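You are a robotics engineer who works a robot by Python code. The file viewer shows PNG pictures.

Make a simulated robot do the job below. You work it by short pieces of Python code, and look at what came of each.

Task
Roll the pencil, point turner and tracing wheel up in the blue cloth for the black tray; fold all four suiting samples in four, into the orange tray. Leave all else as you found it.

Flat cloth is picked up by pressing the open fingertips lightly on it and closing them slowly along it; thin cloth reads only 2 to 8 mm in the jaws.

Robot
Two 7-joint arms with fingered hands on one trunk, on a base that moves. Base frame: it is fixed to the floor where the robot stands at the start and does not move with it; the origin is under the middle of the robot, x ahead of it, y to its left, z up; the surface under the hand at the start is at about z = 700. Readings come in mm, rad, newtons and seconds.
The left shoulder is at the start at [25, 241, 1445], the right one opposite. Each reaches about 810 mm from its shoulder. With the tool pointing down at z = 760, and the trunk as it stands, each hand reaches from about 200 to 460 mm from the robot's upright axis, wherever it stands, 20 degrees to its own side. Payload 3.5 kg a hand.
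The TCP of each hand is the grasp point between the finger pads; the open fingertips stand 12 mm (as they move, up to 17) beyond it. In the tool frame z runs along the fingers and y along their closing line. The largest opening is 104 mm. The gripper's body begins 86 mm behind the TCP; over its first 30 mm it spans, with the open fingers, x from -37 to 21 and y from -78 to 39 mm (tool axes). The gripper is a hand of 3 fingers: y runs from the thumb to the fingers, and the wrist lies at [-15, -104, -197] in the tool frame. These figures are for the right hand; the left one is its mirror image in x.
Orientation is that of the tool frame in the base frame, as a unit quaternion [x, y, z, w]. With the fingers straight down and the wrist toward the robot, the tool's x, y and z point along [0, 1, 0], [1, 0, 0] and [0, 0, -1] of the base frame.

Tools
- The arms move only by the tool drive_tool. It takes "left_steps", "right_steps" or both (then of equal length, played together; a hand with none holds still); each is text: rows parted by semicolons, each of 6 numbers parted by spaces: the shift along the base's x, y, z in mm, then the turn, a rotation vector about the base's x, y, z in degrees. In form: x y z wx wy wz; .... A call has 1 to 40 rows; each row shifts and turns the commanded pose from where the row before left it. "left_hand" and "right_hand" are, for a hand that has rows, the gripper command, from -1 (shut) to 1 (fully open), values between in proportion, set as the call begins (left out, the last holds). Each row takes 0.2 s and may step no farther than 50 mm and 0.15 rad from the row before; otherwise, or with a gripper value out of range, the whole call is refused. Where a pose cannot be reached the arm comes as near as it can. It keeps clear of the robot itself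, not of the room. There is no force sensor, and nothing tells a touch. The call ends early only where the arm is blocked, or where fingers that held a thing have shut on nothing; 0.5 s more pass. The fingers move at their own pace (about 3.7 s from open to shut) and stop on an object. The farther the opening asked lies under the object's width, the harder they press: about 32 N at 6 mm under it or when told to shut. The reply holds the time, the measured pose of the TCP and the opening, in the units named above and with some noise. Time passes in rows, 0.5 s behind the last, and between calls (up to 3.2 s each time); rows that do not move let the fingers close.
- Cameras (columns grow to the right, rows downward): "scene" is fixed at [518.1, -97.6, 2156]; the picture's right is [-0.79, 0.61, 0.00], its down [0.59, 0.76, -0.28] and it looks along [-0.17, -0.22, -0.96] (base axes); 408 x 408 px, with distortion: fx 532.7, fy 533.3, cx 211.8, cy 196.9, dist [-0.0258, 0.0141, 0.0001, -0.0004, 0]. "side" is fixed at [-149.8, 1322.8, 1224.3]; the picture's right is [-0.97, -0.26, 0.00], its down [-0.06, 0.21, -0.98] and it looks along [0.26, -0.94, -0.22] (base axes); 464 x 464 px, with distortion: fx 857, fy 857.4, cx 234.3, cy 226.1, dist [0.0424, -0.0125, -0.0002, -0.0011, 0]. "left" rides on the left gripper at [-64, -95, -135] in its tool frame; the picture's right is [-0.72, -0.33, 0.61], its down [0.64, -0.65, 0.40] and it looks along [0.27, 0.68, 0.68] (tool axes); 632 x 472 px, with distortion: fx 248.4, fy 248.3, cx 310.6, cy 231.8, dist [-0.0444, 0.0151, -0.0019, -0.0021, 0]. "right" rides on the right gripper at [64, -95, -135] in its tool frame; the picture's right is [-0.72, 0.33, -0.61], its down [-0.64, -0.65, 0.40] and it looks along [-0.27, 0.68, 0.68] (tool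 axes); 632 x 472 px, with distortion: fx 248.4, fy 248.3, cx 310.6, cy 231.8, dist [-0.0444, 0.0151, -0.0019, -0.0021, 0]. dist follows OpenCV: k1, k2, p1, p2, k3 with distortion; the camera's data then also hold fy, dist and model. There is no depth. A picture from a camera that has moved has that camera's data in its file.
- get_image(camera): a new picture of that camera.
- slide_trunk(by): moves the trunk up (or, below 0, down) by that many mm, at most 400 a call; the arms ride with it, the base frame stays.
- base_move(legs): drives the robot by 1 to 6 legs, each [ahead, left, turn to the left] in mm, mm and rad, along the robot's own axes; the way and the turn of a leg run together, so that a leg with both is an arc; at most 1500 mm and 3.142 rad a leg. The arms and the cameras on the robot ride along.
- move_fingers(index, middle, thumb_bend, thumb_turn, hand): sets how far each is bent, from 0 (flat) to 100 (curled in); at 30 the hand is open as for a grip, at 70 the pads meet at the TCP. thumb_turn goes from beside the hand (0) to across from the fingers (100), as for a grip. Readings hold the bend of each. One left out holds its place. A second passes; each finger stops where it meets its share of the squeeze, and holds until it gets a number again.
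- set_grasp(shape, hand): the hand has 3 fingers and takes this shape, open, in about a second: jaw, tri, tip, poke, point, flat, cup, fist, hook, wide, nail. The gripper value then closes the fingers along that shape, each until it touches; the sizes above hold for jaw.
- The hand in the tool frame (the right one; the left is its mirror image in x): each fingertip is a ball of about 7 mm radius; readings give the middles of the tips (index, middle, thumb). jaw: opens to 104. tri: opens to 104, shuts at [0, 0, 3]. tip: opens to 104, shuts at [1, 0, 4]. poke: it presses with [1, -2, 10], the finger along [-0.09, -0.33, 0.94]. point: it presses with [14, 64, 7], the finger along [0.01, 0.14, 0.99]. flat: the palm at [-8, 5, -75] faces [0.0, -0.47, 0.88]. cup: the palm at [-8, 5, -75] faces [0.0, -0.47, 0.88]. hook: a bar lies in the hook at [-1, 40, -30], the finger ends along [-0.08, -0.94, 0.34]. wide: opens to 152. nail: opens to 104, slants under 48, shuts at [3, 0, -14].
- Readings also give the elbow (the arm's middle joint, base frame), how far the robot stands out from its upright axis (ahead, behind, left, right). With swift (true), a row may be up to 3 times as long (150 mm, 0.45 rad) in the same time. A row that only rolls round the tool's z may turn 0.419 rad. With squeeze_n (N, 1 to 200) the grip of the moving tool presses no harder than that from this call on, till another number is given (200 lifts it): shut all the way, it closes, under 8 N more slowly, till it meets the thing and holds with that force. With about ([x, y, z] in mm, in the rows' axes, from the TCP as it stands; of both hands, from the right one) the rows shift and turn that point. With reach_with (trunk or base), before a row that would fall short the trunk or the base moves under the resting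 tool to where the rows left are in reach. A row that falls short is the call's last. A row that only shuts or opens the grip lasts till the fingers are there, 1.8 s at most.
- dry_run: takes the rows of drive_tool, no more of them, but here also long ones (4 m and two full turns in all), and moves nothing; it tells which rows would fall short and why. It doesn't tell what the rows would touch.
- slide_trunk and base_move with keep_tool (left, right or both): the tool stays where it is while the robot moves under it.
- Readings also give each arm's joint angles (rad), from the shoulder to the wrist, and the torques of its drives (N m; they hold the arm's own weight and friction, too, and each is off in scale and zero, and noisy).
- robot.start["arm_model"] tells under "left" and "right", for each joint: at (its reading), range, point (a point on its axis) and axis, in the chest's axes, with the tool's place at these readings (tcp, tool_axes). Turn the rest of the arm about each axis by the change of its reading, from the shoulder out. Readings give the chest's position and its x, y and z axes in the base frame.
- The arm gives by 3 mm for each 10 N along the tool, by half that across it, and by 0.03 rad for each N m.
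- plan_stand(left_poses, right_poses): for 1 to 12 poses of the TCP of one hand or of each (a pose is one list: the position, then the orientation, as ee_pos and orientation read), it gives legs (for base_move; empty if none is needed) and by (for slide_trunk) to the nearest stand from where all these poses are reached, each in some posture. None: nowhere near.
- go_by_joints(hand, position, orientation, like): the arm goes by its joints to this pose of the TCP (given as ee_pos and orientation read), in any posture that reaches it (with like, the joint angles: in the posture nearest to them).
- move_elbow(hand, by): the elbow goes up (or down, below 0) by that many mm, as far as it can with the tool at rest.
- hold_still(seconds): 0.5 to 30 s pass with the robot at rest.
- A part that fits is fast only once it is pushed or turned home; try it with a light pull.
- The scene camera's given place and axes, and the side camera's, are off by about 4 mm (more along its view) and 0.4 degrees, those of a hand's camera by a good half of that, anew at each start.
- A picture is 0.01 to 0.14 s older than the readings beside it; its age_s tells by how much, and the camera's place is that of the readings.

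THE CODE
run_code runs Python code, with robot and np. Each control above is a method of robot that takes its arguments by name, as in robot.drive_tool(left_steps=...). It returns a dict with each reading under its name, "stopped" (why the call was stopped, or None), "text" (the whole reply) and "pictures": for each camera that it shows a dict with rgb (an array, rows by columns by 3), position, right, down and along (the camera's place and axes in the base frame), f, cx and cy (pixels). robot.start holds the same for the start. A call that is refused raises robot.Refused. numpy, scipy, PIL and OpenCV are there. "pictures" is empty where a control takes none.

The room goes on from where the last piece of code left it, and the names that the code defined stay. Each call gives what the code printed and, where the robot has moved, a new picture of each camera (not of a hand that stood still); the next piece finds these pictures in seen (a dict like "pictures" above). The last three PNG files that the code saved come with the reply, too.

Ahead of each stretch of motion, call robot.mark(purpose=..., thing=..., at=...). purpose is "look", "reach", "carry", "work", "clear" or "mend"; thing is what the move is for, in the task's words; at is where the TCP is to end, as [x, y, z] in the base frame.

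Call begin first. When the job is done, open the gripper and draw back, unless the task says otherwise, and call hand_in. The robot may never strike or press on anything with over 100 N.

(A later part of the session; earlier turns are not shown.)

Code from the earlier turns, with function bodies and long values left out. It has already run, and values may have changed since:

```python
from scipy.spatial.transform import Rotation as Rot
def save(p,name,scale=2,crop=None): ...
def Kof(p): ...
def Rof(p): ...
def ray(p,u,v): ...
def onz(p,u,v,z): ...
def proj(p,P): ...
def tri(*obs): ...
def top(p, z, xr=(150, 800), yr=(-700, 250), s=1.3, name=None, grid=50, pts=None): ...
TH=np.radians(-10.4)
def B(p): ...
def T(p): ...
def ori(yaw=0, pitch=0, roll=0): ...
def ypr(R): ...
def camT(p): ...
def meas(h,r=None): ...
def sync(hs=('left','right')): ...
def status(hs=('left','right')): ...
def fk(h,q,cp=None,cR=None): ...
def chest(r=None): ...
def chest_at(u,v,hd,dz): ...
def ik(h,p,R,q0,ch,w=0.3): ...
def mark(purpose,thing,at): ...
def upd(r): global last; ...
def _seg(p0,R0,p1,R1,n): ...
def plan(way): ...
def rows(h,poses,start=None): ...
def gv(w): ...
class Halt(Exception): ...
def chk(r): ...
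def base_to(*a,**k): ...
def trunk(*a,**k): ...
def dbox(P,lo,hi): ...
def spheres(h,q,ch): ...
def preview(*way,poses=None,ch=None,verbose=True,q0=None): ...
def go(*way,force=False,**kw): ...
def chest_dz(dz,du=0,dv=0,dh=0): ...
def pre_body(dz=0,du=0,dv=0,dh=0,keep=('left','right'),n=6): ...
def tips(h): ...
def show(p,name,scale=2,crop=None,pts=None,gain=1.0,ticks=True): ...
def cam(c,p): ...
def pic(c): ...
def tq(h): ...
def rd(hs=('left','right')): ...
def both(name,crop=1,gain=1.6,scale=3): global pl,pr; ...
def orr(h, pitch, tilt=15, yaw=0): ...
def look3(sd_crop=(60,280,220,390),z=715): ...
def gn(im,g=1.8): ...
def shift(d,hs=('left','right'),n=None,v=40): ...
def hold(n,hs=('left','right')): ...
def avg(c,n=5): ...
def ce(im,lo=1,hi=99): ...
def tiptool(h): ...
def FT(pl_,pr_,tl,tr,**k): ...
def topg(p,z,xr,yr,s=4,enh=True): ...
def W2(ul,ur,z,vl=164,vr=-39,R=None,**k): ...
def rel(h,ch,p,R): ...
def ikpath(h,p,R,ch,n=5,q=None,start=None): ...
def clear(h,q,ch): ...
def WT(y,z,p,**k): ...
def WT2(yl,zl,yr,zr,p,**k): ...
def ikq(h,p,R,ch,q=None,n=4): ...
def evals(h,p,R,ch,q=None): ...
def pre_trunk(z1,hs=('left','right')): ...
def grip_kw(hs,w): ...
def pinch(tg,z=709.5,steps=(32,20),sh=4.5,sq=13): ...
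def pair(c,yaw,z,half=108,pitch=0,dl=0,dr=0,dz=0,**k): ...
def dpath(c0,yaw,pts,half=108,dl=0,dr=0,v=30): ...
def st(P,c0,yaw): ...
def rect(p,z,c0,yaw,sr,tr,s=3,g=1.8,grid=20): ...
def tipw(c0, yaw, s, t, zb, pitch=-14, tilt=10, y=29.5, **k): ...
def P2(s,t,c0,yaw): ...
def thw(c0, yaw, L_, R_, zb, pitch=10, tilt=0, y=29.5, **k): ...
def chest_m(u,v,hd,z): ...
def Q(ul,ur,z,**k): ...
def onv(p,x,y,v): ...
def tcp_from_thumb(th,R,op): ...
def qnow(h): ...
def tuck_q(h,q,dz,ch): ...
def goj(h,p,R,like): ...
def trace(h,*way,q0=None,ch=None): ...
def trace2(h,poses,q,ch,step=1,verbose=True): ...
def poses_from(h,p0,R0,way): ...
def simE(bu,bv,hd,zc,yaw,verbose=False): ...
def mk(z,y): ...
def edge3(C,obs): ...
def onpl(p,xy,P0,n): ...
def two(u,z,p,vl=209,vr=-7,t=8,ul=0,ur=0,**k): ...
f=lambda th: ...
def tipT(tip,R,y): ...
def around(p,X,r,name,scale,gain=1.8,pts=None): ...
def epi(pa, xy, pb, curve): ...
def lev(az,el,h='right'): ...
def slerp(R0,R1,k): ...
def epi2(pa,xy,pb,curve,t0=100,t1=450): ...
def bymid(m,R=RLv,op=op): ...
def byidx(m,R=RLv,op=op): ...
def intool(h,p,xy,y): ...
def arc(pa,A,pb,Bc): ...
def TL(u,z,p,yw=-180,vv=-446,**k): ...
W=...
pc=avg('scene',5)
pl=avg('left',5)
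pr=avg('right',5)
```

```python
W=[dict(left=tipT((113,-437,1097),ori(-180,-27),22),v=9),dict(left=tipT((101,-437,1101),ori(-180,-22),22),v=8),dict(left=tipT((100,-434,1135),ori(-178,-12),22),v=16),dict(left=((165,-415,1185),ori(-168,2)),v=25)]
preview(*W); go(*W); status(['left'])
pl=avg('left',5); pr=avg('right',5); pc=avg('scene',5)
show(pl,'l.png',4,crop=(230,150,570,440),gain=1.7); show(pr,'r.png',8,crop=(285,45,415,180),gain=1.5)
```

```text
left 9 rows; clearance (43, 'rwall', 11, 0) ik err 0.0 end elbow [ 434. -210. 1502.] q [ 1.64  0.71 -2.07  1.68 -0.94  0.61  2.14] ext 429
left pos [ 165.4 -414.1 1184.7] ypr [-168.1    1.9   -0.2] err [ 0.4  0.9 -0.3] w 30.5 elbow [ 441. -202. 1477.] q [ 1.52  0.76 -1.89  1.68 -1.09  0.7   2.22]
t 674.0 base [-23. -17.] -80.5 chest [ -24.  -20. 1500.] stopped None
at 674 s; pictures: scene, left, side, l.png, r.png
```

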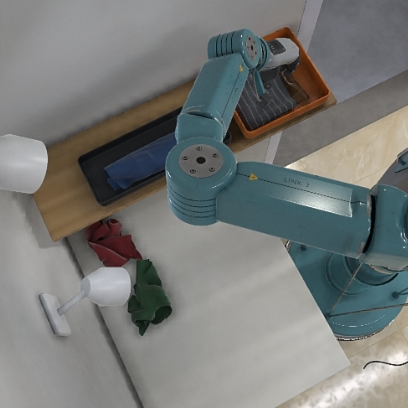

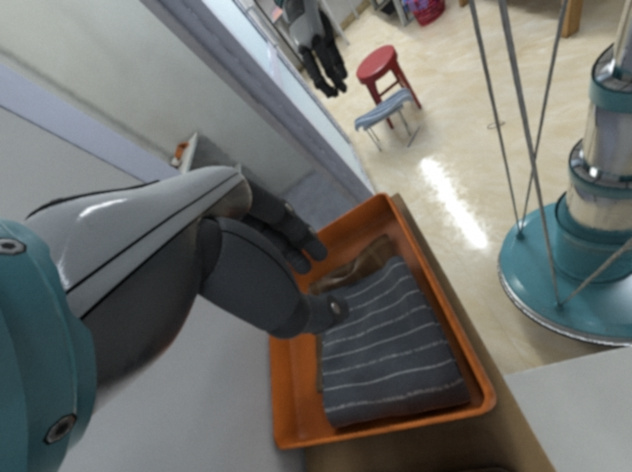

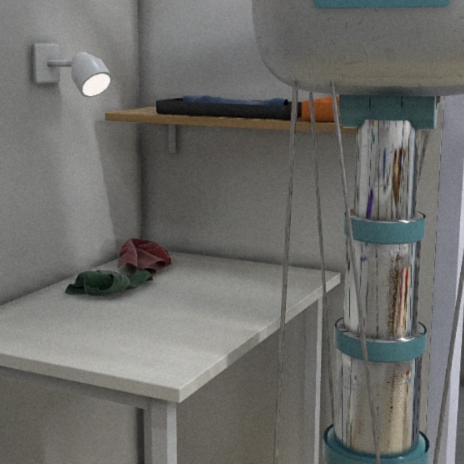

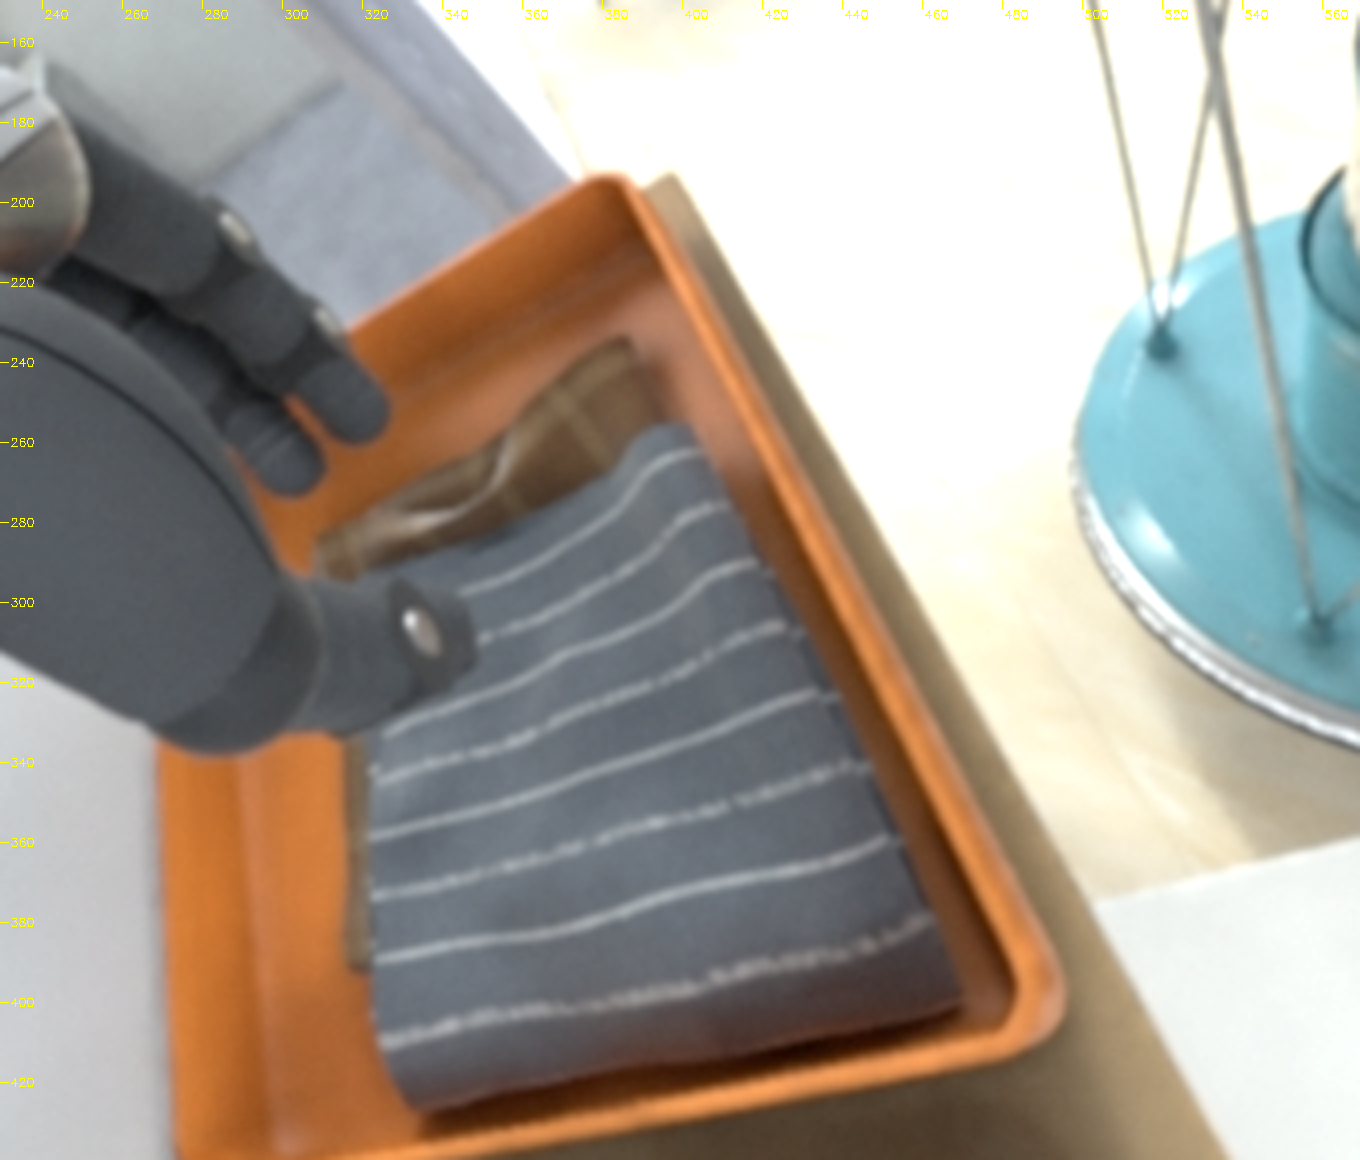

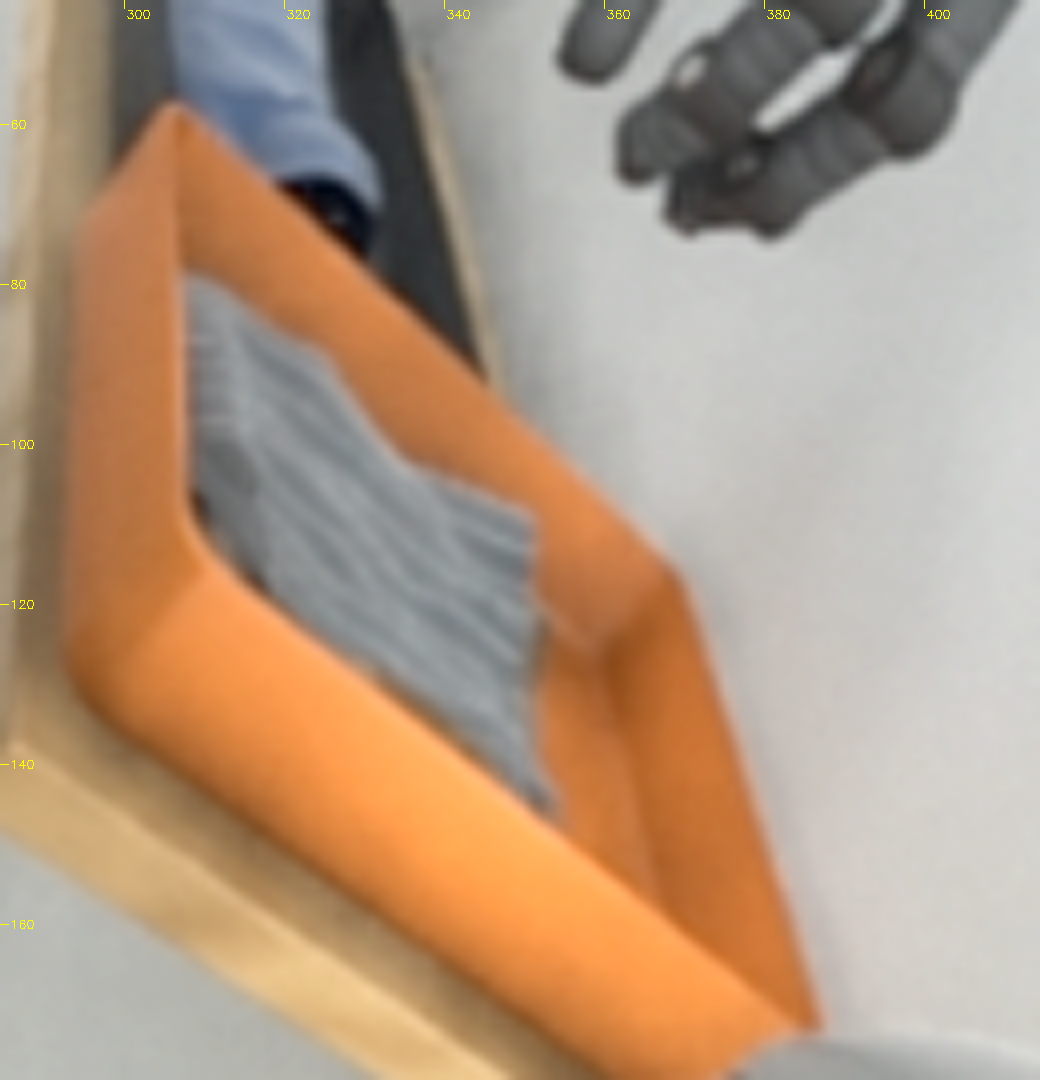

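```python
for W in ([dict(left=((250,-350,1185),ori(-150,8))),dict(left=((330,-270,1160),ori(-110,10))),dict(left=((430,-200,1120),ori(-55,10)))],
          [dict(left=((200,-340,1175),ori(-165,20))),dict(left=((280,-250,1120),ori(-125,15))),dict(left=((430,-200,1120),ori(-55,10)))]):
    preview(*W); q=trace('left',*W); print()
```

```text
left 17 rows; clearance (124, 'rwall', 12, 0) ik err 0.0 end elbow [ 151.   84. 1216.] q [-0.38 -0.24  0.76  2.4  -2.8   1.17  2.85] ext 264
[ 193. -393. 1185.] [ 469. -165. 1480.] (124, 'rwall', 12) [ 1.53  0.91 -1.92  1.81 -1.15  0.62  2.29]
[ 222. -372. 1185.] [ 491. -125. 1481.] (144, 'otray', 14) [ 1.53  1.06 -1.95  1.92 -1.19  0.55  2.33]
[ 250. -350. 1185.] [ 507.  -82. 1481.] (144, 'otray', 14) [ 1.52  1.21 -1.98  2.   -1.21  0.49  2.34]
[ 263. -337. 1181.] [ 513.  -57. 1482.] (141, 'otray', 14) [ 1.52  1.3  -2.01  2.08 -1.38  0.41  2.53]
[ 277. -323. 1177.] [ 517.  -31. 1482.] (141, 'otray', 14) [ 1.52  1.38 -2.05  2.14 -1.6   0.36  2.77]
[ 290. -310. 1172.] [ 517.    2. 1467.] (142, 'otray', 14) [ 0.94  1.47 -1.48  2.2  -1.86  0.38  3.  ]
[ 303. -297. 1168.] [ 499.   59. 1407.] (146, 'otray', 14) [-0.41  1.27 -0.03  2.26 -1.98  0.6   3.  ]
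[ 317. -283. 1164.] [ 470.   99. 1367.] (152, 'otray', 14) [-0.58  1.07  0.19  2.3  -2.08  0.73  3.  ]
[ 330. -270. 1160.] [ 438.  130. 1339.] (158, 'btray', 14) [-0.65  0.89  0.3   2.34 -2.16  0.81  3.  ]
[ 342. -261. 1155.] [ 401.  148. 1310.] (158, 'btray', 14) [-0.66  0.72  0.36  2.36 -2.24  0.9   3.  ]
[ 355. -252. 1150.] [ 364.  159. 1288.] (160, 'btray', 14) [-0.65  0.57  0.41  2.38 -2.33  0.97  3.  ]
[ 368. -244. 1145.] [ 328.  164. 1270.] (162, 'btray', 14) [-0.64  0.43  0.46  2.4  -2.41  1.02  3.  ]
[ 380. -235. 1140.] [ 291.  162. 1255.] (164, 'btray', 14) [-0.62  0.29  0.5   2.41 -2.49  1.07  2.99]
[ 392. -226. 1135.] [ 258.  157. 1244.] (164, 'lamp', 13) [-0.6   0.18  0.54  2.41 -2.57  1.09  2.99]
[ 405. -218. 1130.] [ 222.  142. 1232.] (152, 'lamp', 14) [-0.55  0.04  0.59  2.41 -2.65  1.12  2.97]
[ 418. -209. 1125.] [ 187.  120. 1223.] (140, 'lamp', 14) [-0.48 -0.09  0.66  2.41 -2.72  1.15  2.93]
[ 430. -200. 1120.] [ 151.   84. 1216.] (128, 'lamp', 14) [-0.38 -0.24  0.76  2.4  -2.8   1.17  2.85]

left 19 rows; clearance (120, 'rwall', 11, 0) ik err 0.0 end elbow [ 509.   77. 1478.] q [ 1.52  1.71 -2.55  2.4  -0.29 -1.08  1.99] ext 264
[ 177. -390. 1182.] [ 465. -169. 1469.] (120, 'rwall', 11) [ 1.47  0.89 -1.89  1.78 -1.01  0.63  2.09]
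[ 188. -365. 1178.] [ 484. -136. 1461.] (136, 'otray', 14) [ 1.41  1.01 -1.89  1.85 -0.86  0.57  1.88]
[ 200. -340. 1175.] [ 497. -103. 1456.] (133, 'otray', 14) [ 1.34  1.12 -1.89  1.89 -0.64  0.55  1.61]
[ 213. -325. 1166.] [ 506.  -77. 1457.] (127, 'otray', 14) [ 1.31  1.21 -1.9   1.97 -0.71  0.44  1.68]
[ 227. -310. 1157.] [ 512.  -52. 1459.] (124, 'otray', 14) [ 1.28  1.29 -1.93  2.05 -0.78  0.32  1.75]
[ 240. -295. 1148.] [ 515.  -29. 1461.] (123, 'otray', 14) [ 1.24  1.36 -1.96  2.12 -0.89  0.2   1.86]
[ 253. -280. 1138.] [ 517.  -10. 1465.] (124, 'otray', 14) [ 1.23  1.43 -2.01  2.17 -1.13  0.08  2.1 ]
[ 267. -265. 1129.] [ 518.   -3. 1476.] (127, 'otray', 14) [ 1.54  1.45 -2.43  2.21 -0.86 -0.08  1.86]
[ 280. -250. 1120.] [ 518.   15. 1475.] (133, 'otray', 14) [ 1.51  1.51 -2.46  2.25 -0.79 -0.19  1.78]
[ 295. -245. 1120.] [ 517.   32. 1476.] (140, 'otray', 14) [ 1.49  1.56 -2.46  2.28 -0.71 -0.27  1.73]
[ 310. -240. 1120.] [ 515.   46. 1477.] (148, 'otray', 14) [ 1.47  1.61 -2.47  2.3  -0.66 -0.35  1.73]
[ 325. -235. 1120.] [ 513.   57. 1478.] (154, 'btray', 14) [ 1.46  1.64 -2.47  2.33 -0.63 -0.44  1.74]
[ 340. -230. 1120.] [ 511.   66. 1479.] (157, 'btray', 14) [ 1.45  1.67 -2.48  2.35 -0.6  -0.53  1.77]
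[ 355. -225. 1120.] [ 510.   72. 1480.] (161, 'btray', 14) [ 1.44  1.69 -2.49  2.36 -0.56 -0.62  1.8 ]
[ 370. -220. 1120.] [ 509.   76. 1480.] (164, 'btray', 14) [ 1.44  1.7  -2.5   2.38 -0.52 -0.71  1.83]
[ 385. -215. 1120.] [ 508.   78. 1480.] (167, 'btray', 14) [ 1.45  1.71 -2.51  2.39 -0.48 -0.81  1.87]
[ 400. -210. 1120.] [ 508.   79. 1480.] (157, 'lamp', 14) [ 1.47  1.71 -2.52  2.4  -0.42 -0.9   1.91]
[ 415. -205. 1120.] [ 508.   79. 1479.] (143, 'lamp', 14) [ 1.49  1.71 -2.54  2.4  -0.36 -0.99  1.95]
[ 430. -200. 1120.] [ 509.   77. 1478.] (128, 'lamp', 14) [ 1.52  1.71 -2.55  2.4  -0.29 -1.08  1.99]
at 674 s; pictures: none, as the robot has not moved
```

```python
W=[dict(left=((195,-345,1175),ori(-166,22))),dict(left=((262,-270,1120),ori(-132,24))),dict(left=((345,-240,1100),ori(-98,20))),dict(left=((455,-210,1105),ori(-50,10)))]
preview(*W); q=trace('left',*W)
for z in (1400,1300,1200):
    ch=chest_m(-23,-17,-80.5,z); q,e,pts=ik('left',np.array([455,-210,1105+z-1500.]),ori(-50,10),q,ch); print(z,pts[3].round(),q.round(2),clear('left',q,ch),ch[0].round())
```

```text
left 20 rows; clearance (104, 'lamp', 14, 19) ik err 0.5 end elbow [ 513.  -56. 1523.] q [-1.08  1.94 -0.19  2.3   2.86  1.21 -0.56] ext 289
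[ 175. -392. 1182.] [ 464. -171. 1468.] (118, 'rwall', 11) [ 1.47  0.88 -1.89  1.77 -0.98  0.63  2.06]
[ 185. -368. 1178.] [ 482. -139. 1459.] (136, 'otray', 14) [ 1.4   1.   -1.88  1.82 -0.8   0.58  1.82]
[ 195. -345. 1175.] [ 494. -109. 1452.] (131, 'otray', 14) [ 1.33  1.1  -1.88  1.85 -0.56  0.58  1.52]
[ 208. -330. 1164.] [ 504.  -81. 1451.] (124, 'otray', 14) [ 1.28  1.19 -1.89  1.93 -0.54  0.45  1.49]
[ 222. -315. 1153.] [ 510.  -54. 1450.] (118, 'otray', 14) [ 1.2   1.27 -1.89  2.   -0.47  0.34  1.4 ]
[ 235. -300. 1142.] [ 514.  -29. 1450.] (116, 'otray', 14) [ 1.1   1.35 -1.86  2.05 -0.25  0.23  1.17]
[ 249. -285. 1131.] [ 514.   -0. 1444.] (117, 'otray', 14) [ 0.73  1.41 -1.56  2.09  0.05  0.16  0.83]
[ 262. -270. 1120.] [ 511.   31. 1435.] (122, 'otray', 14) [ 0.04  1.43 -0.92  2.12  0.54  0.12  0.3 ]
[ 279. -264. 1116.] [ 505.   59. 1428.] (127, 'otray', 14) [-0.49  1.38 -0.39  2.15  1.03  0.07 -0.19]
[ 295. -258. 1112.] [ 510.   51. 1446.] (133, 'otray', 14) [-0.5   1.46 -0.49  2.17  1.74  0.24 -0.82]
[ 312. -252. 1108.] [ 512.   47. 1456.] (140, 'btray', 14) [-0.51  1.5  -0.54  2.19  1.91  0.38 -0.93]
[ 328. -246. 1104.] [ 514.   45. 1462.] (142, 'btray', 14) [-0.49  1.53 -0.62  2.2   2.01  0.51 -0.96]
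[ 345. -240. 1100.] [ 514.   45. 1464.] (145, 'btray', 14) [-0.5   1.54 -0.65  2.22  2.1   0.63 -0.99]
[ 361. -236. 1101.] [ 515.   42. 1470.] (148, 'btray', 14) [-0.51  1.56 -0.66  2.24  2.21  0.72 -0.99]
[ 376. -231. 1101.] [ 516.   39. 1475.] (150, 'btray', 14) [-0.51  1.58 -0.66  2.26  2.32  0.8  -0.99]
[ 392. -227. 1102.] [ 516.   37. 1479.] (152, 'btray', 14) [-0.52  1.59 -0.66  2.28  2.42  0.88 -0.98]
[ 408. -223. 1103.] [ 517.   35. 1482.] (150, 'lamp', 14) [-0.51  1.6  -0.65  2.3   2.53  0.95 -0.97]
[ 424. -219. 1104.] [ 517.   33. 1485.] (135, 'lamp', 14) [-0.51  1.61 -0.64  2.3   2.65  1.01 -0.96]
[ 439. -214. 1104.] [ 517.   31. 1487.] (119, 'lamp', 14) [-0.51  1.62 -0.61  2.31  2.77  1.07 -0.94]
[ 455. -210. 1105.] [ 513.  -56. 1523.] (104, 'lamp', 14) [-1.08  1.94 -0.19  2.3   2.86  1.21 -0.56]
1400 [ 515.  -71. 1424.] [-1.08  1.96 -0.21  2.32  2.84  1.24 -0.52] (104, 'lamp', 14) [ -21.  -28. 1400.]
1300 [ 517.  -83. 1324.] [-1.03  1.97 -0.27  2.35  2.8   1.27 -0.5 ] (74, 'lamp', 5) [ -19.  -41. 1300.]
1200 [ 521. -102. 1222.] [-0.96  1.96 -0.35  2.38  2.73  1.33 -0.45] (5, 'lamp', 5) [ -15.  -63. 1200.]
at 674 s; pictures: none, as the robot has not moved
```

```python
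ch=chest(); q0=qnow('left')
def simj(h,qa,qb,ch,n=12):
    for a in np.linspace(0,1,n+1):
        q=qa+(qb-qa)*a; t,R,pts=fk(h,q,*ch); print(round(a,2),t.round(),'wrist',pts[5].round(),'elbow',pts[3].round(),clear(h,q,ch))
for seed in ([0.5,0.6,-1.0,2.2,0.2,-1.6,1.0],[0.2,0.3,-0.6,2.2,0,-1.6,1.0]):
    qT,e,pts=ik('left',np.array([450,-205,1105.]),ori(-50,10),np.array(seed),ch); print(qT.round(2),e,pts[3].round())
    simj('left',q0,qT,ch)
```

```text
[-0.12  1.61 -0.97  2.32 -0.27 -1.13  2.19] 0.0009834417969027092 [ 517.   37. 1485.]
0.0 [ 165. -414. 1185.] wrist [ 277. -407. 1378.] elbow [ 440. -202. 1477.] (88, 'rwall', 11)
0.08 [ 144. -405. 1177.] wrist [ 288. -383. 1347.] elbow [ 453. -182. 1450.] (112, 'rwall', 12)
0.17 [ 136. -400. 1173.] wrist [ 299. -356. 1320.] elbow [ 464. -157. 1427.] (118, 'rwall', 14)
0.25 [ 141. -399. 1170.] wrist [ 310. -327. 1298.] elbow [ 474. -131. 1410.] (119, 'otray', 13)
0.33 [ 158. -397. 1164.] wrist [ 321. -297. 1280.] elbow [ 483. -102. 1399.] (107, 'otray', 13)
0.42 [ 185. -393. 1155.] wrist [ 332. -267. 1266.] elbow [ 490.  -74. 1394.] (96, 'otray', 13)
0.5 [ 219. -384. 1144.] wrist [ 342. -236. 1258.] elbow [ 496.  -46. 1394.] (90, 'otray', 14)
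0.58 [ 258. -369. 1131.] wrist [ 352. -206. 1253.] elbow [ 502.  -21. 1401.] (85, 'otray', 14)
0.67 [ 300. -346. 1118.] wrist [ 360. -178. 1253.] elbow [ 506.    0. 1412.] (85, 'btray', 14)
0.75 [ 342. -317. 1108.] wrist [ 366. -152. 1256.] elbow [ 510.   18. 1427.] (92, 'btray', 14)
0.83 [ 382. -283. 1101.] wrist [ 370. -128. 1263.] elbow [ 513.   30. 1445.] (109, 'btray', 14)
0.92 [ 418. -245. 1100.] wrist [ 373. -108. 1271.] elbow [ 515.   36. 1465.] (131, 'lamp', 14)
1.0 [ 450. -205. 1105.] wrist [ 373.  -90. 1281.] elbow [ 517.   37. 1485.] (109, 'lamp', 14)
[-1.15  1.35  0.19  2.32 -0.23 -1.07  1.91] 0.0003888295003204109 [ 501.   93. 1450.]
0.0 [ 165. -414. 1185.] wrist [ 277. -407. 1378.] elbow [ 440. -202. 1477.] (88, 'rwall', 11)
0.08 [ 120. -403. 1181.] wrist [ 275. -382. 1341.] elbow [ 448. -182. 1433.] (113, 'rwall', 11)
0.17 [  99. -400. 1185.] wrist [ 279. -355. 1310.] elbow [ 454. -154. 1395.] (120, 'rwall', 14)
0.25 [ 102. -403. 1187.] wrist [ 287. -325. 1285.] elbow [ 460. -120. 1366.] (117, 'otray', 12)
0.33 [ 125. -406. 1184.] wrist [ 300. -293. 1265.] elbow [ 464.  -82. 1347.] (104, 'otray', 12)
0.42 [ 164. -405. 1174.] wrist [ 315. -260. 1251.] elbow [ 469.  -43. 1338.] (98, 'otray', 13)
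0.5 [ 212. -396. 1158.] wrist [ 330. -226. 1243.] elbow [ 473.   -5. 1338.] (92, 'otray', 13)
0.58 [ 264. -377. 1140.] wrist [ 345. -194. 1240.] elbow [ 477.   29. 1347.] (92, 'otray', 14)
0.67 [ 315. -349. 1124.] wrist [ 358. -164. 1243.] elbow [ 481.   57. 1363.] (90, 'btray', 14)
0.75 [ 361. -315. 1113.] wrist [ 368. -138. 1250.] elbow [ 485.   78. 1384.] (100, 'btray', 14)
0.83 [ 400. -278. 1106.] wrist [ 375. -117. 1260.] elbow [ 490.   90. 1407.] (119, 'btray', 14)
0.92 [ 430. -241. 1104.] wrist [ 376. -102. 1271.] elbow [ 495.   95. 1430.] (121, 'lamp', 14)
1.0 [ 450. -205. 1105.] wrist [ 373.  -90. 1281.] elbow [ 501.   93. 1450.] (109, 'lamp', 14)
at 674 s; pictures: none, as the robot has not moved
```

```python
PT=np.array([462,-228,1080.]); RT=ori(-52,10)
qT,e,pts=ik('left',PT,RT,np.array([-0.8,1.2,0.0,2.2,-0.1,-1.0,1.6]),ch); print(qT.round(2),pts[3].round())
for dz in (0,-50,-100,-140):
    qq=tuck_q('left',qT,dz,ch) if dz else qT; print(dz,qq.round(2),fk('left',qq,*ch)[2][3].round())
qT=tuck_q('left',qT,-60,ch); simj('left',q0,qT,ch)
q=qT
for z in (1400,1300,1200):
    c2=chest_m(-23,-17,-80.5,z); q,e,pts=ik('left',PT+[0,0,z-1500.],RT,q,c2); print(z,pts[3].round(),q.round(2),clear('left',q,c2))
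for P,R in [((560,-280,730),ori(-50,20)),((580,-300,715),ori(-70,20)),((400,-260,1050),ori(-60,10))]:
    qq,e,pts=ik('left',np.array(P,float),R,q,c2); print(P,pts[3].round(),qq.round(2),clear('left',qq,c2))
```

```text
[-0.82  1.15  0.01  2.18 -0.17 -0.94  1.63] [ 476.  116. 1395.]
0 [-0.82  1.15  0.01  2.18 -0.17 -0.94  1.63] [ 476.  116. 1395.]
-50 [-0.78  0.88  0.14  2.18 -0.08 -0.9   1.26] [ 428.  152. 1345.]
-100 [-0.7   0.6   0.27  2.18  0.03 -0.9   0.87] [ 367.  166. 1295.]
-140 [-0.6   0.35  0.38  2.18  0.13 -0.92  0.51] [ 304.  156. 1255.]
0.0 [ 165. -414. 1185.] wrist [ 277. -407. 1378.] elbow [ 440. -202. 1477.] (88, 'rwall', 11)
0.08 [ 105. -410. 1193.] wrist [ 260. -391. 1353.] elbow [ 440. -194. 1438.] (104, 'rwall', 11)
0.17 [  65. -413. 1210.] wrist [ 249. -375. 1331.] elbow [ 438. -180. 1400.] (114, 'rwall', 14)
0.25 [  49. -423. 1229.] wrist [ 245. -357. 1313.] elbow [ 436. -159. 1366.] (111, 'rwall', 14)
0.33 [  56. -438. 1242.] wrist [ 248. -337. 1297.] elbow [ 434. -132. 1337.] (105, 'rwall', 14)
0.42 [  83. -453. 1244.] wrist [ 256. -316. 1283.] elbow [ 432. -101. 1312.] (100, 'rwall', 14)
0.5 [ 126. -462. 1234.] wrist [ 269. -294. 1270.] elbow [ 429.  -65. 1294.] (100, 'rwall', 14)
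0.58 [ 180. -459. 1211.] wrist [ 286. -268. 1258.] elbow [ 426.  -27. 1283.] (108, 'rwall', 14)
0.67 [ 241. -442. 1181.] wrist [ 306. -240. 1249.] elbow [ 424.   12. 1279.] (104, 'otray', 13)
0.75 [ 302. -409. 1147.] wrist [ 327. -209. 1244.] elbow [ 421.   52. 1283.] (100, 'btray', 13)
0.83 [ 362. -360. 1116.] wrist [ 348. -176. 1243.] elbow [ 419.   90. 1294.] (83, 'btray', 14)
0.92 [ 415. -298. 1092.] wrist [ 370. -143. 1247.] elbow [ 418.  125. 1311.] (95, 'btray', 14)
1.0 [ 462. -228. 1080.] wrist [ 389. -111. 1256.] elbow [ 417.  156. 1335.] (97, 'lamp', 14)
1400 [ 417.  155. 1239.] [-0.79  0.81  0.19  2.2  -0.08 -0.89  1.19] (97, 'shelf', 14)
1300 [ 417.  153. 1146.] [-0.81  0.8   0.22  2.23 -0.1  -0.87  1.22] (114, 'shelf', 14)
1200 [ 414.  149. 1058.] [-0.85  0.78  0.26  2.26 -0.14 -0.83  1.25] (137, 'table', 14)
(560, -280, 730) [ 416.   99. 1010.] [-0.53  0.77  0.14  1.78 -0.37 -0.53  1.41] (85, 'table', 14)
(580, -300, 715) [ 445.   72. 1023.] [-0.44  0.89  0.09  1.49  0.16 -0.04  0.82] (70, 'table', 14)
(400, -260, 1050) [ 503.   75. 1178.] [-1.15  1.23  1.62  2.51  1.31 -1.39  0.93] (66, 'btray', 14)
at 674 s; pictures: none, as the robot has not moved
```

```python
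qT=np.array([-0.82,1.15,0.01,2.18,-0.17,-0.94,1.63]); simj('left',q0,qT,ch,8)
mark('reach','green suiting sample',(570,-280,720))
r=goj('left',PT,RT,qT); print(r['stopped']); status()
pre_trunk(1200)
pc=avg('scene',5); show(pc,'c.png',7,crop=(205,10,340,145),gain=1.4)
```

```text
0.0 [ 165. -414. 1185.] wrist [ 277. -407. 1378.] elbow [ 440. -202. 1477.] (88, 'rwall', 11)
0.12 [ 103. -407. 1187.] wrist [ 271. -378. 1333.] elbow [ 447. -178. 1419.] (113, 'rwall', 14)
0.25 [  88. -415. 1197.] wrist [ 275. -344. 1297.] elbow [ 452. -140. 1372.] (113, 'rwall', 14)
0.38 [ 116. -427. 1196.] wrist [ 289. -306. 1269.] elbow [ 456.  -93. 1340.] (107, 'otray', 12)
0.5 [ 176. -429. 1176.] wrist [ 309. -265. 1248.] elbow [ 459.  -41. 1323.] (96, 'otray', 12)
0.62 [ 252. -408. 1144.] wrist [ 332. -221. 1236.] elbow [ 462.   11. 1323.] (88, 'otray', 13)
0.75 [ 332. -363. 1110.] wrist [ 355. -179. 1234.] elbow [ 466.   57. 1338.] (75, 'btray', 14)
0.88 [ 404. -299. 1086.] wrist [ 375. -140. 1241.] elbow [ 470.   93. 1363.] (90, 'btray', 14)
1.0 [ 462. -225. 1078.] wrist [ 390. -109. 1255.] elbow [ 476.  117. 1396.] (96, 'lamp', 14)
None
left pos [ 462.5 -228.1 1079.7] ypr [100.3  -0.2 177.9] err [0. 0. 0.] w 30.5 elbow [ 476.  118. 1394.] q [-0.82  1.14  0.02  2.18 -0.17 -0.93  1.62]
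right pos [-219.6 -334.8 1111.1] ypr [  71.     4.3 -176.9] err [0.  0.4 0.2] w 31.9 elbow [-538. -133. 1398.] q [-0.18  1.28 -0.46  2.22  1.19 -0.56 -0.4 ]
t 678.5 base [-23. -17.] -80.5 chest [ -24.  -19. 1500.] stopped None
left (1200, (-49, 'table', 11), [311.0, 13.0, 912.0]) (1200, (-49, 'table', 11), [311.0, 13.0, 912.0])
right (1450, (184, 'rwall', 14), [-537.0, -136.0, 1351.0]) (1200, (184, 'rwall', 14), [-542.0, -176.0, 1142.0])
at 679 s; pictures: scene, left, side, c.png
```

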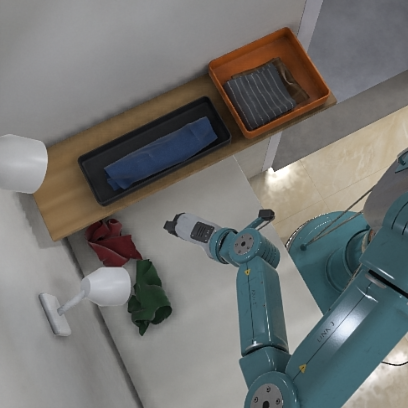

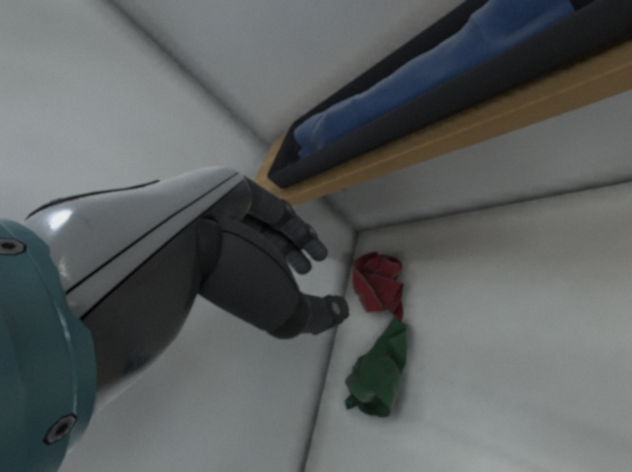

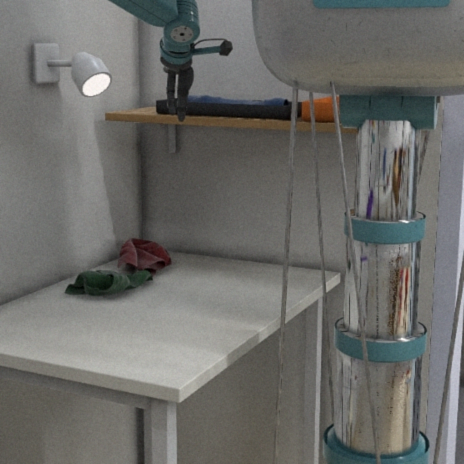

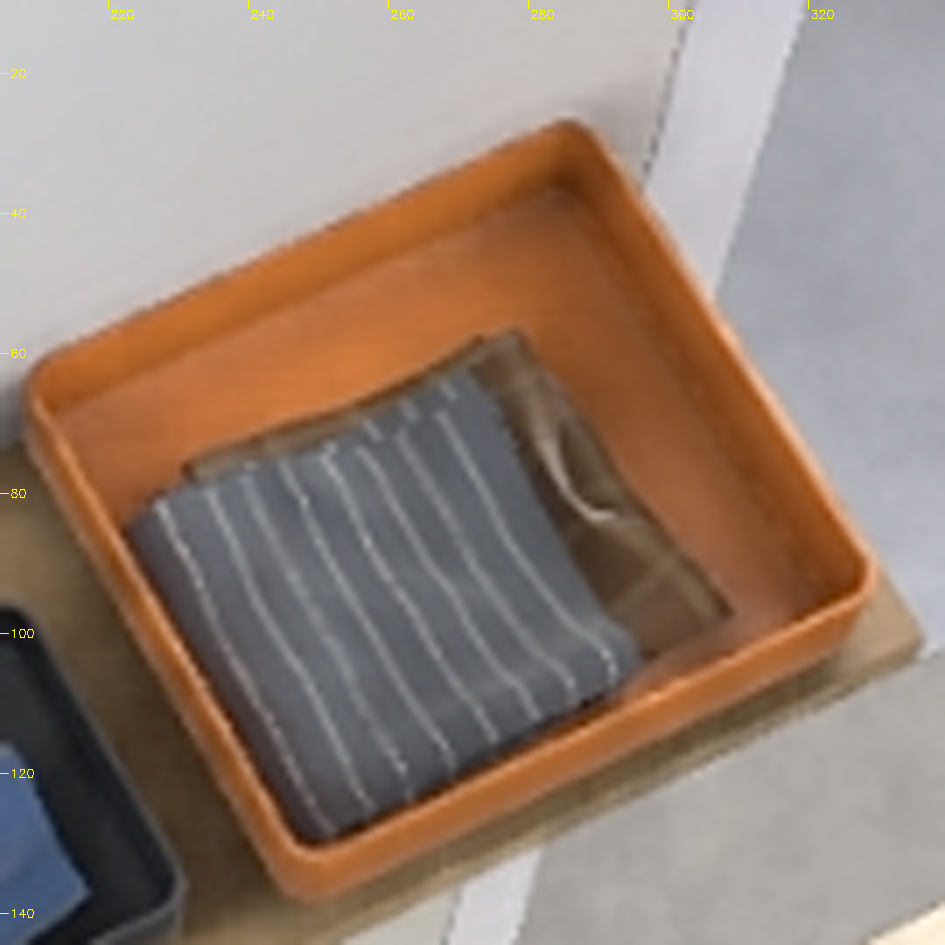

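```python
import types
users=[n for n,f in list(globals().items()) if isinstance(f,types.FunctionType) and 'RT' in f.__code__.co_names]
print(users)
mine={'P','R','W','E','d','C','q','ch','q0','RL','RR','RH','R0','TC','TL','lev','epi','arc','slerp','op','um','Ss','Fs','Bs','Es','S1','S2','th','p0','c2','PT','RT','R1','e','X','a','b','vl','vr','LS','RS','qT','im','Bc','A','Ln','nm','y','z','u','v','pts','p','r','seed','dz','qq','yaw','pit','yw','pt','w','f','xy','dv','p1','ch2'}
def names(c):
    s=set(c.co_names)
    for k in c.co_consts:
        if isinstance(k,types.CodeType): s|=names(k)
    return s
import dis
for n,f in list(globals().items()):
    if isinstance(f,types.FunctionType) and f.__module__==go.__module__:
        def gl(c):
            s={i.argval for i in dis.get_instructions(c) if i.opname=='LOAD_GLOBAL'}
            for k in c.co_consts:
                if isinstance(k,types.CodeType): s|=gl(k)
            return s
        s=gl(f.__code__)&mine
        if s: print(n,s)
```

```text
['meas']
meas {'RT'}
Q {'R0'}
at 679 s; pictures: none, as the robot has not moved
```

```python
RT=Rot.from_euler('z',TH)
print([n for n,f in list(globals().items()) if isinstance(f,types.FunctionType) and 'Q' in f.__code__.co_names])
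sync(); status(); pre_trunk(1200)
pl0=avg('left',8); show(pl0,'l.png',6,crop=(300,230,450,430),gain=1.8)
```

```text
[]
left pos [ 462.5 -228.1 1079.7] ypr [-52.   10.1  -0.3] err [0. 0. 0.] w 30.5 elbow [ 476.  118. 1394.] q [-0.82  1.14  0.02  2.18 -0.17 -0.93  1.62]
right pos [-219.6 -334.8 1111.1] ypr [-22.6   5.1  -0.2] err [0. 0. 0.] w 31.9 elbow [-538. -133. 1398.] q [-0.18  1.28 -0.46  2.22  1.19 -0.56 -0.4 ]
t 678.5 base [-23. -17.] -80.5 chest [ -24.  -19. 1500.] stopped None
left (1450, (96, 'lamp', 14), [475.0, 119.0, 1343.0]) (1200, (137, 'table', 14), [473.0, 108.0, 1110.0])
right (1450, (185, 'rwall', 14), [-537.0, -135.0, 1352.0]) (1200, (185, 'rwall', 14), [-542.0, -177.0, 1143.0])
at 679 s; pictures: l.png
```

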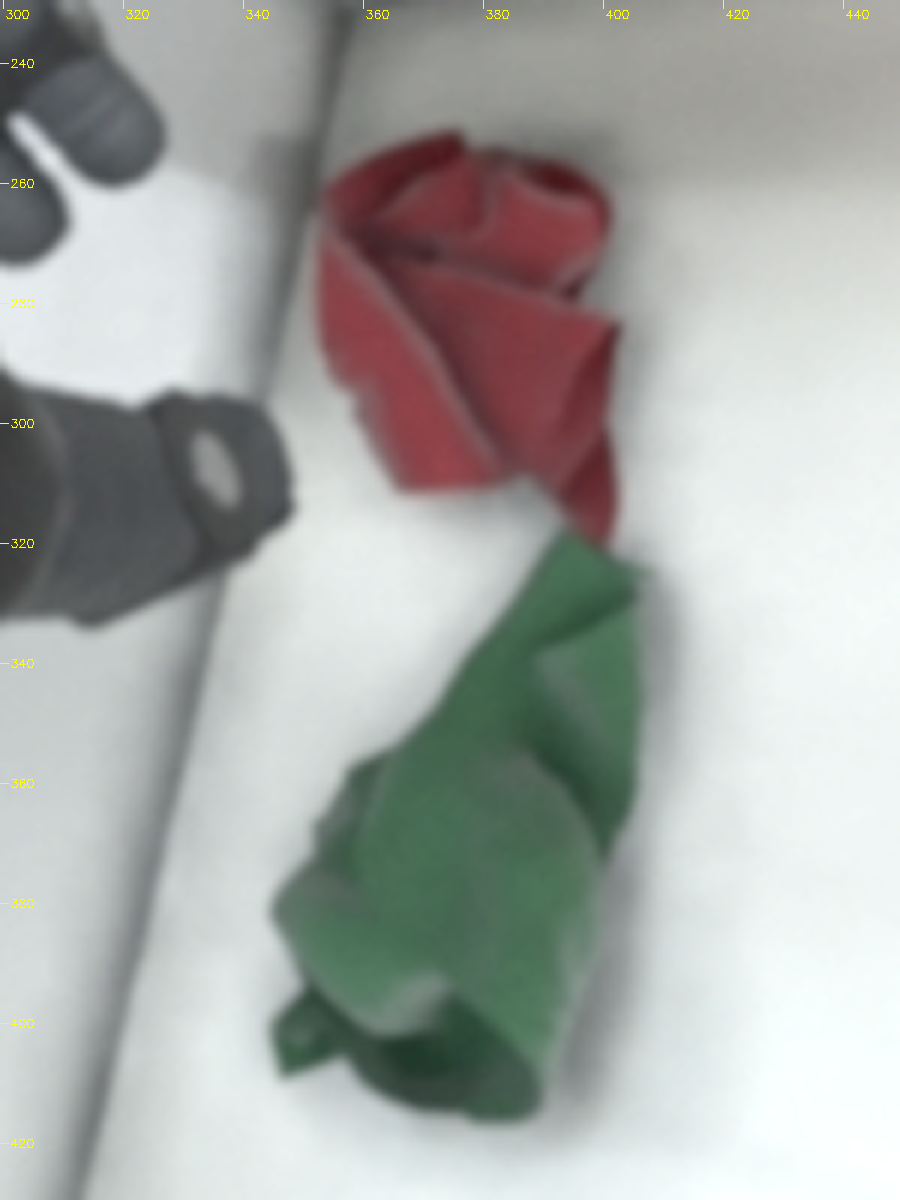

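```python
trunk(-300); status()
pl=avg('left',8); pc=avg('scene',8); ps=avg('side',8)
show(pl,'l.png',3,crop=(100,100,500,472),gain=1.8); show(pc,'c.png',9,crop=(70,205,190,345),gain=1.9); around(ps,(600,-230,720),70,'s.png',8,gain=1.9)
```

```text
left pos [ 462.5 -227.7  780.6] ypr [-52.1   9.8   0.2] err [0. 0. 0.] w 30.5 elbow [ 346.  161. 1009.] q [-0.74  0.5   0.36  2.26  0.04 -0.81  0.81]
right pos [-219.3 -335.2  811.9] ypr [-22.6   5.1  -0.2] err [0. 0. 0.] w 31.9 elbow [-543. -184. 1148.] q [-0.15  1.47 -0.56  2.34  0.91 -0.34 -0.09]
t 682.7 base [-23. -17.] -80.5 chest [ -16.  -64. 1201.] stopped None
at 683 s; pictures: scene, right, left, side, l.png, c.png, s.png
```

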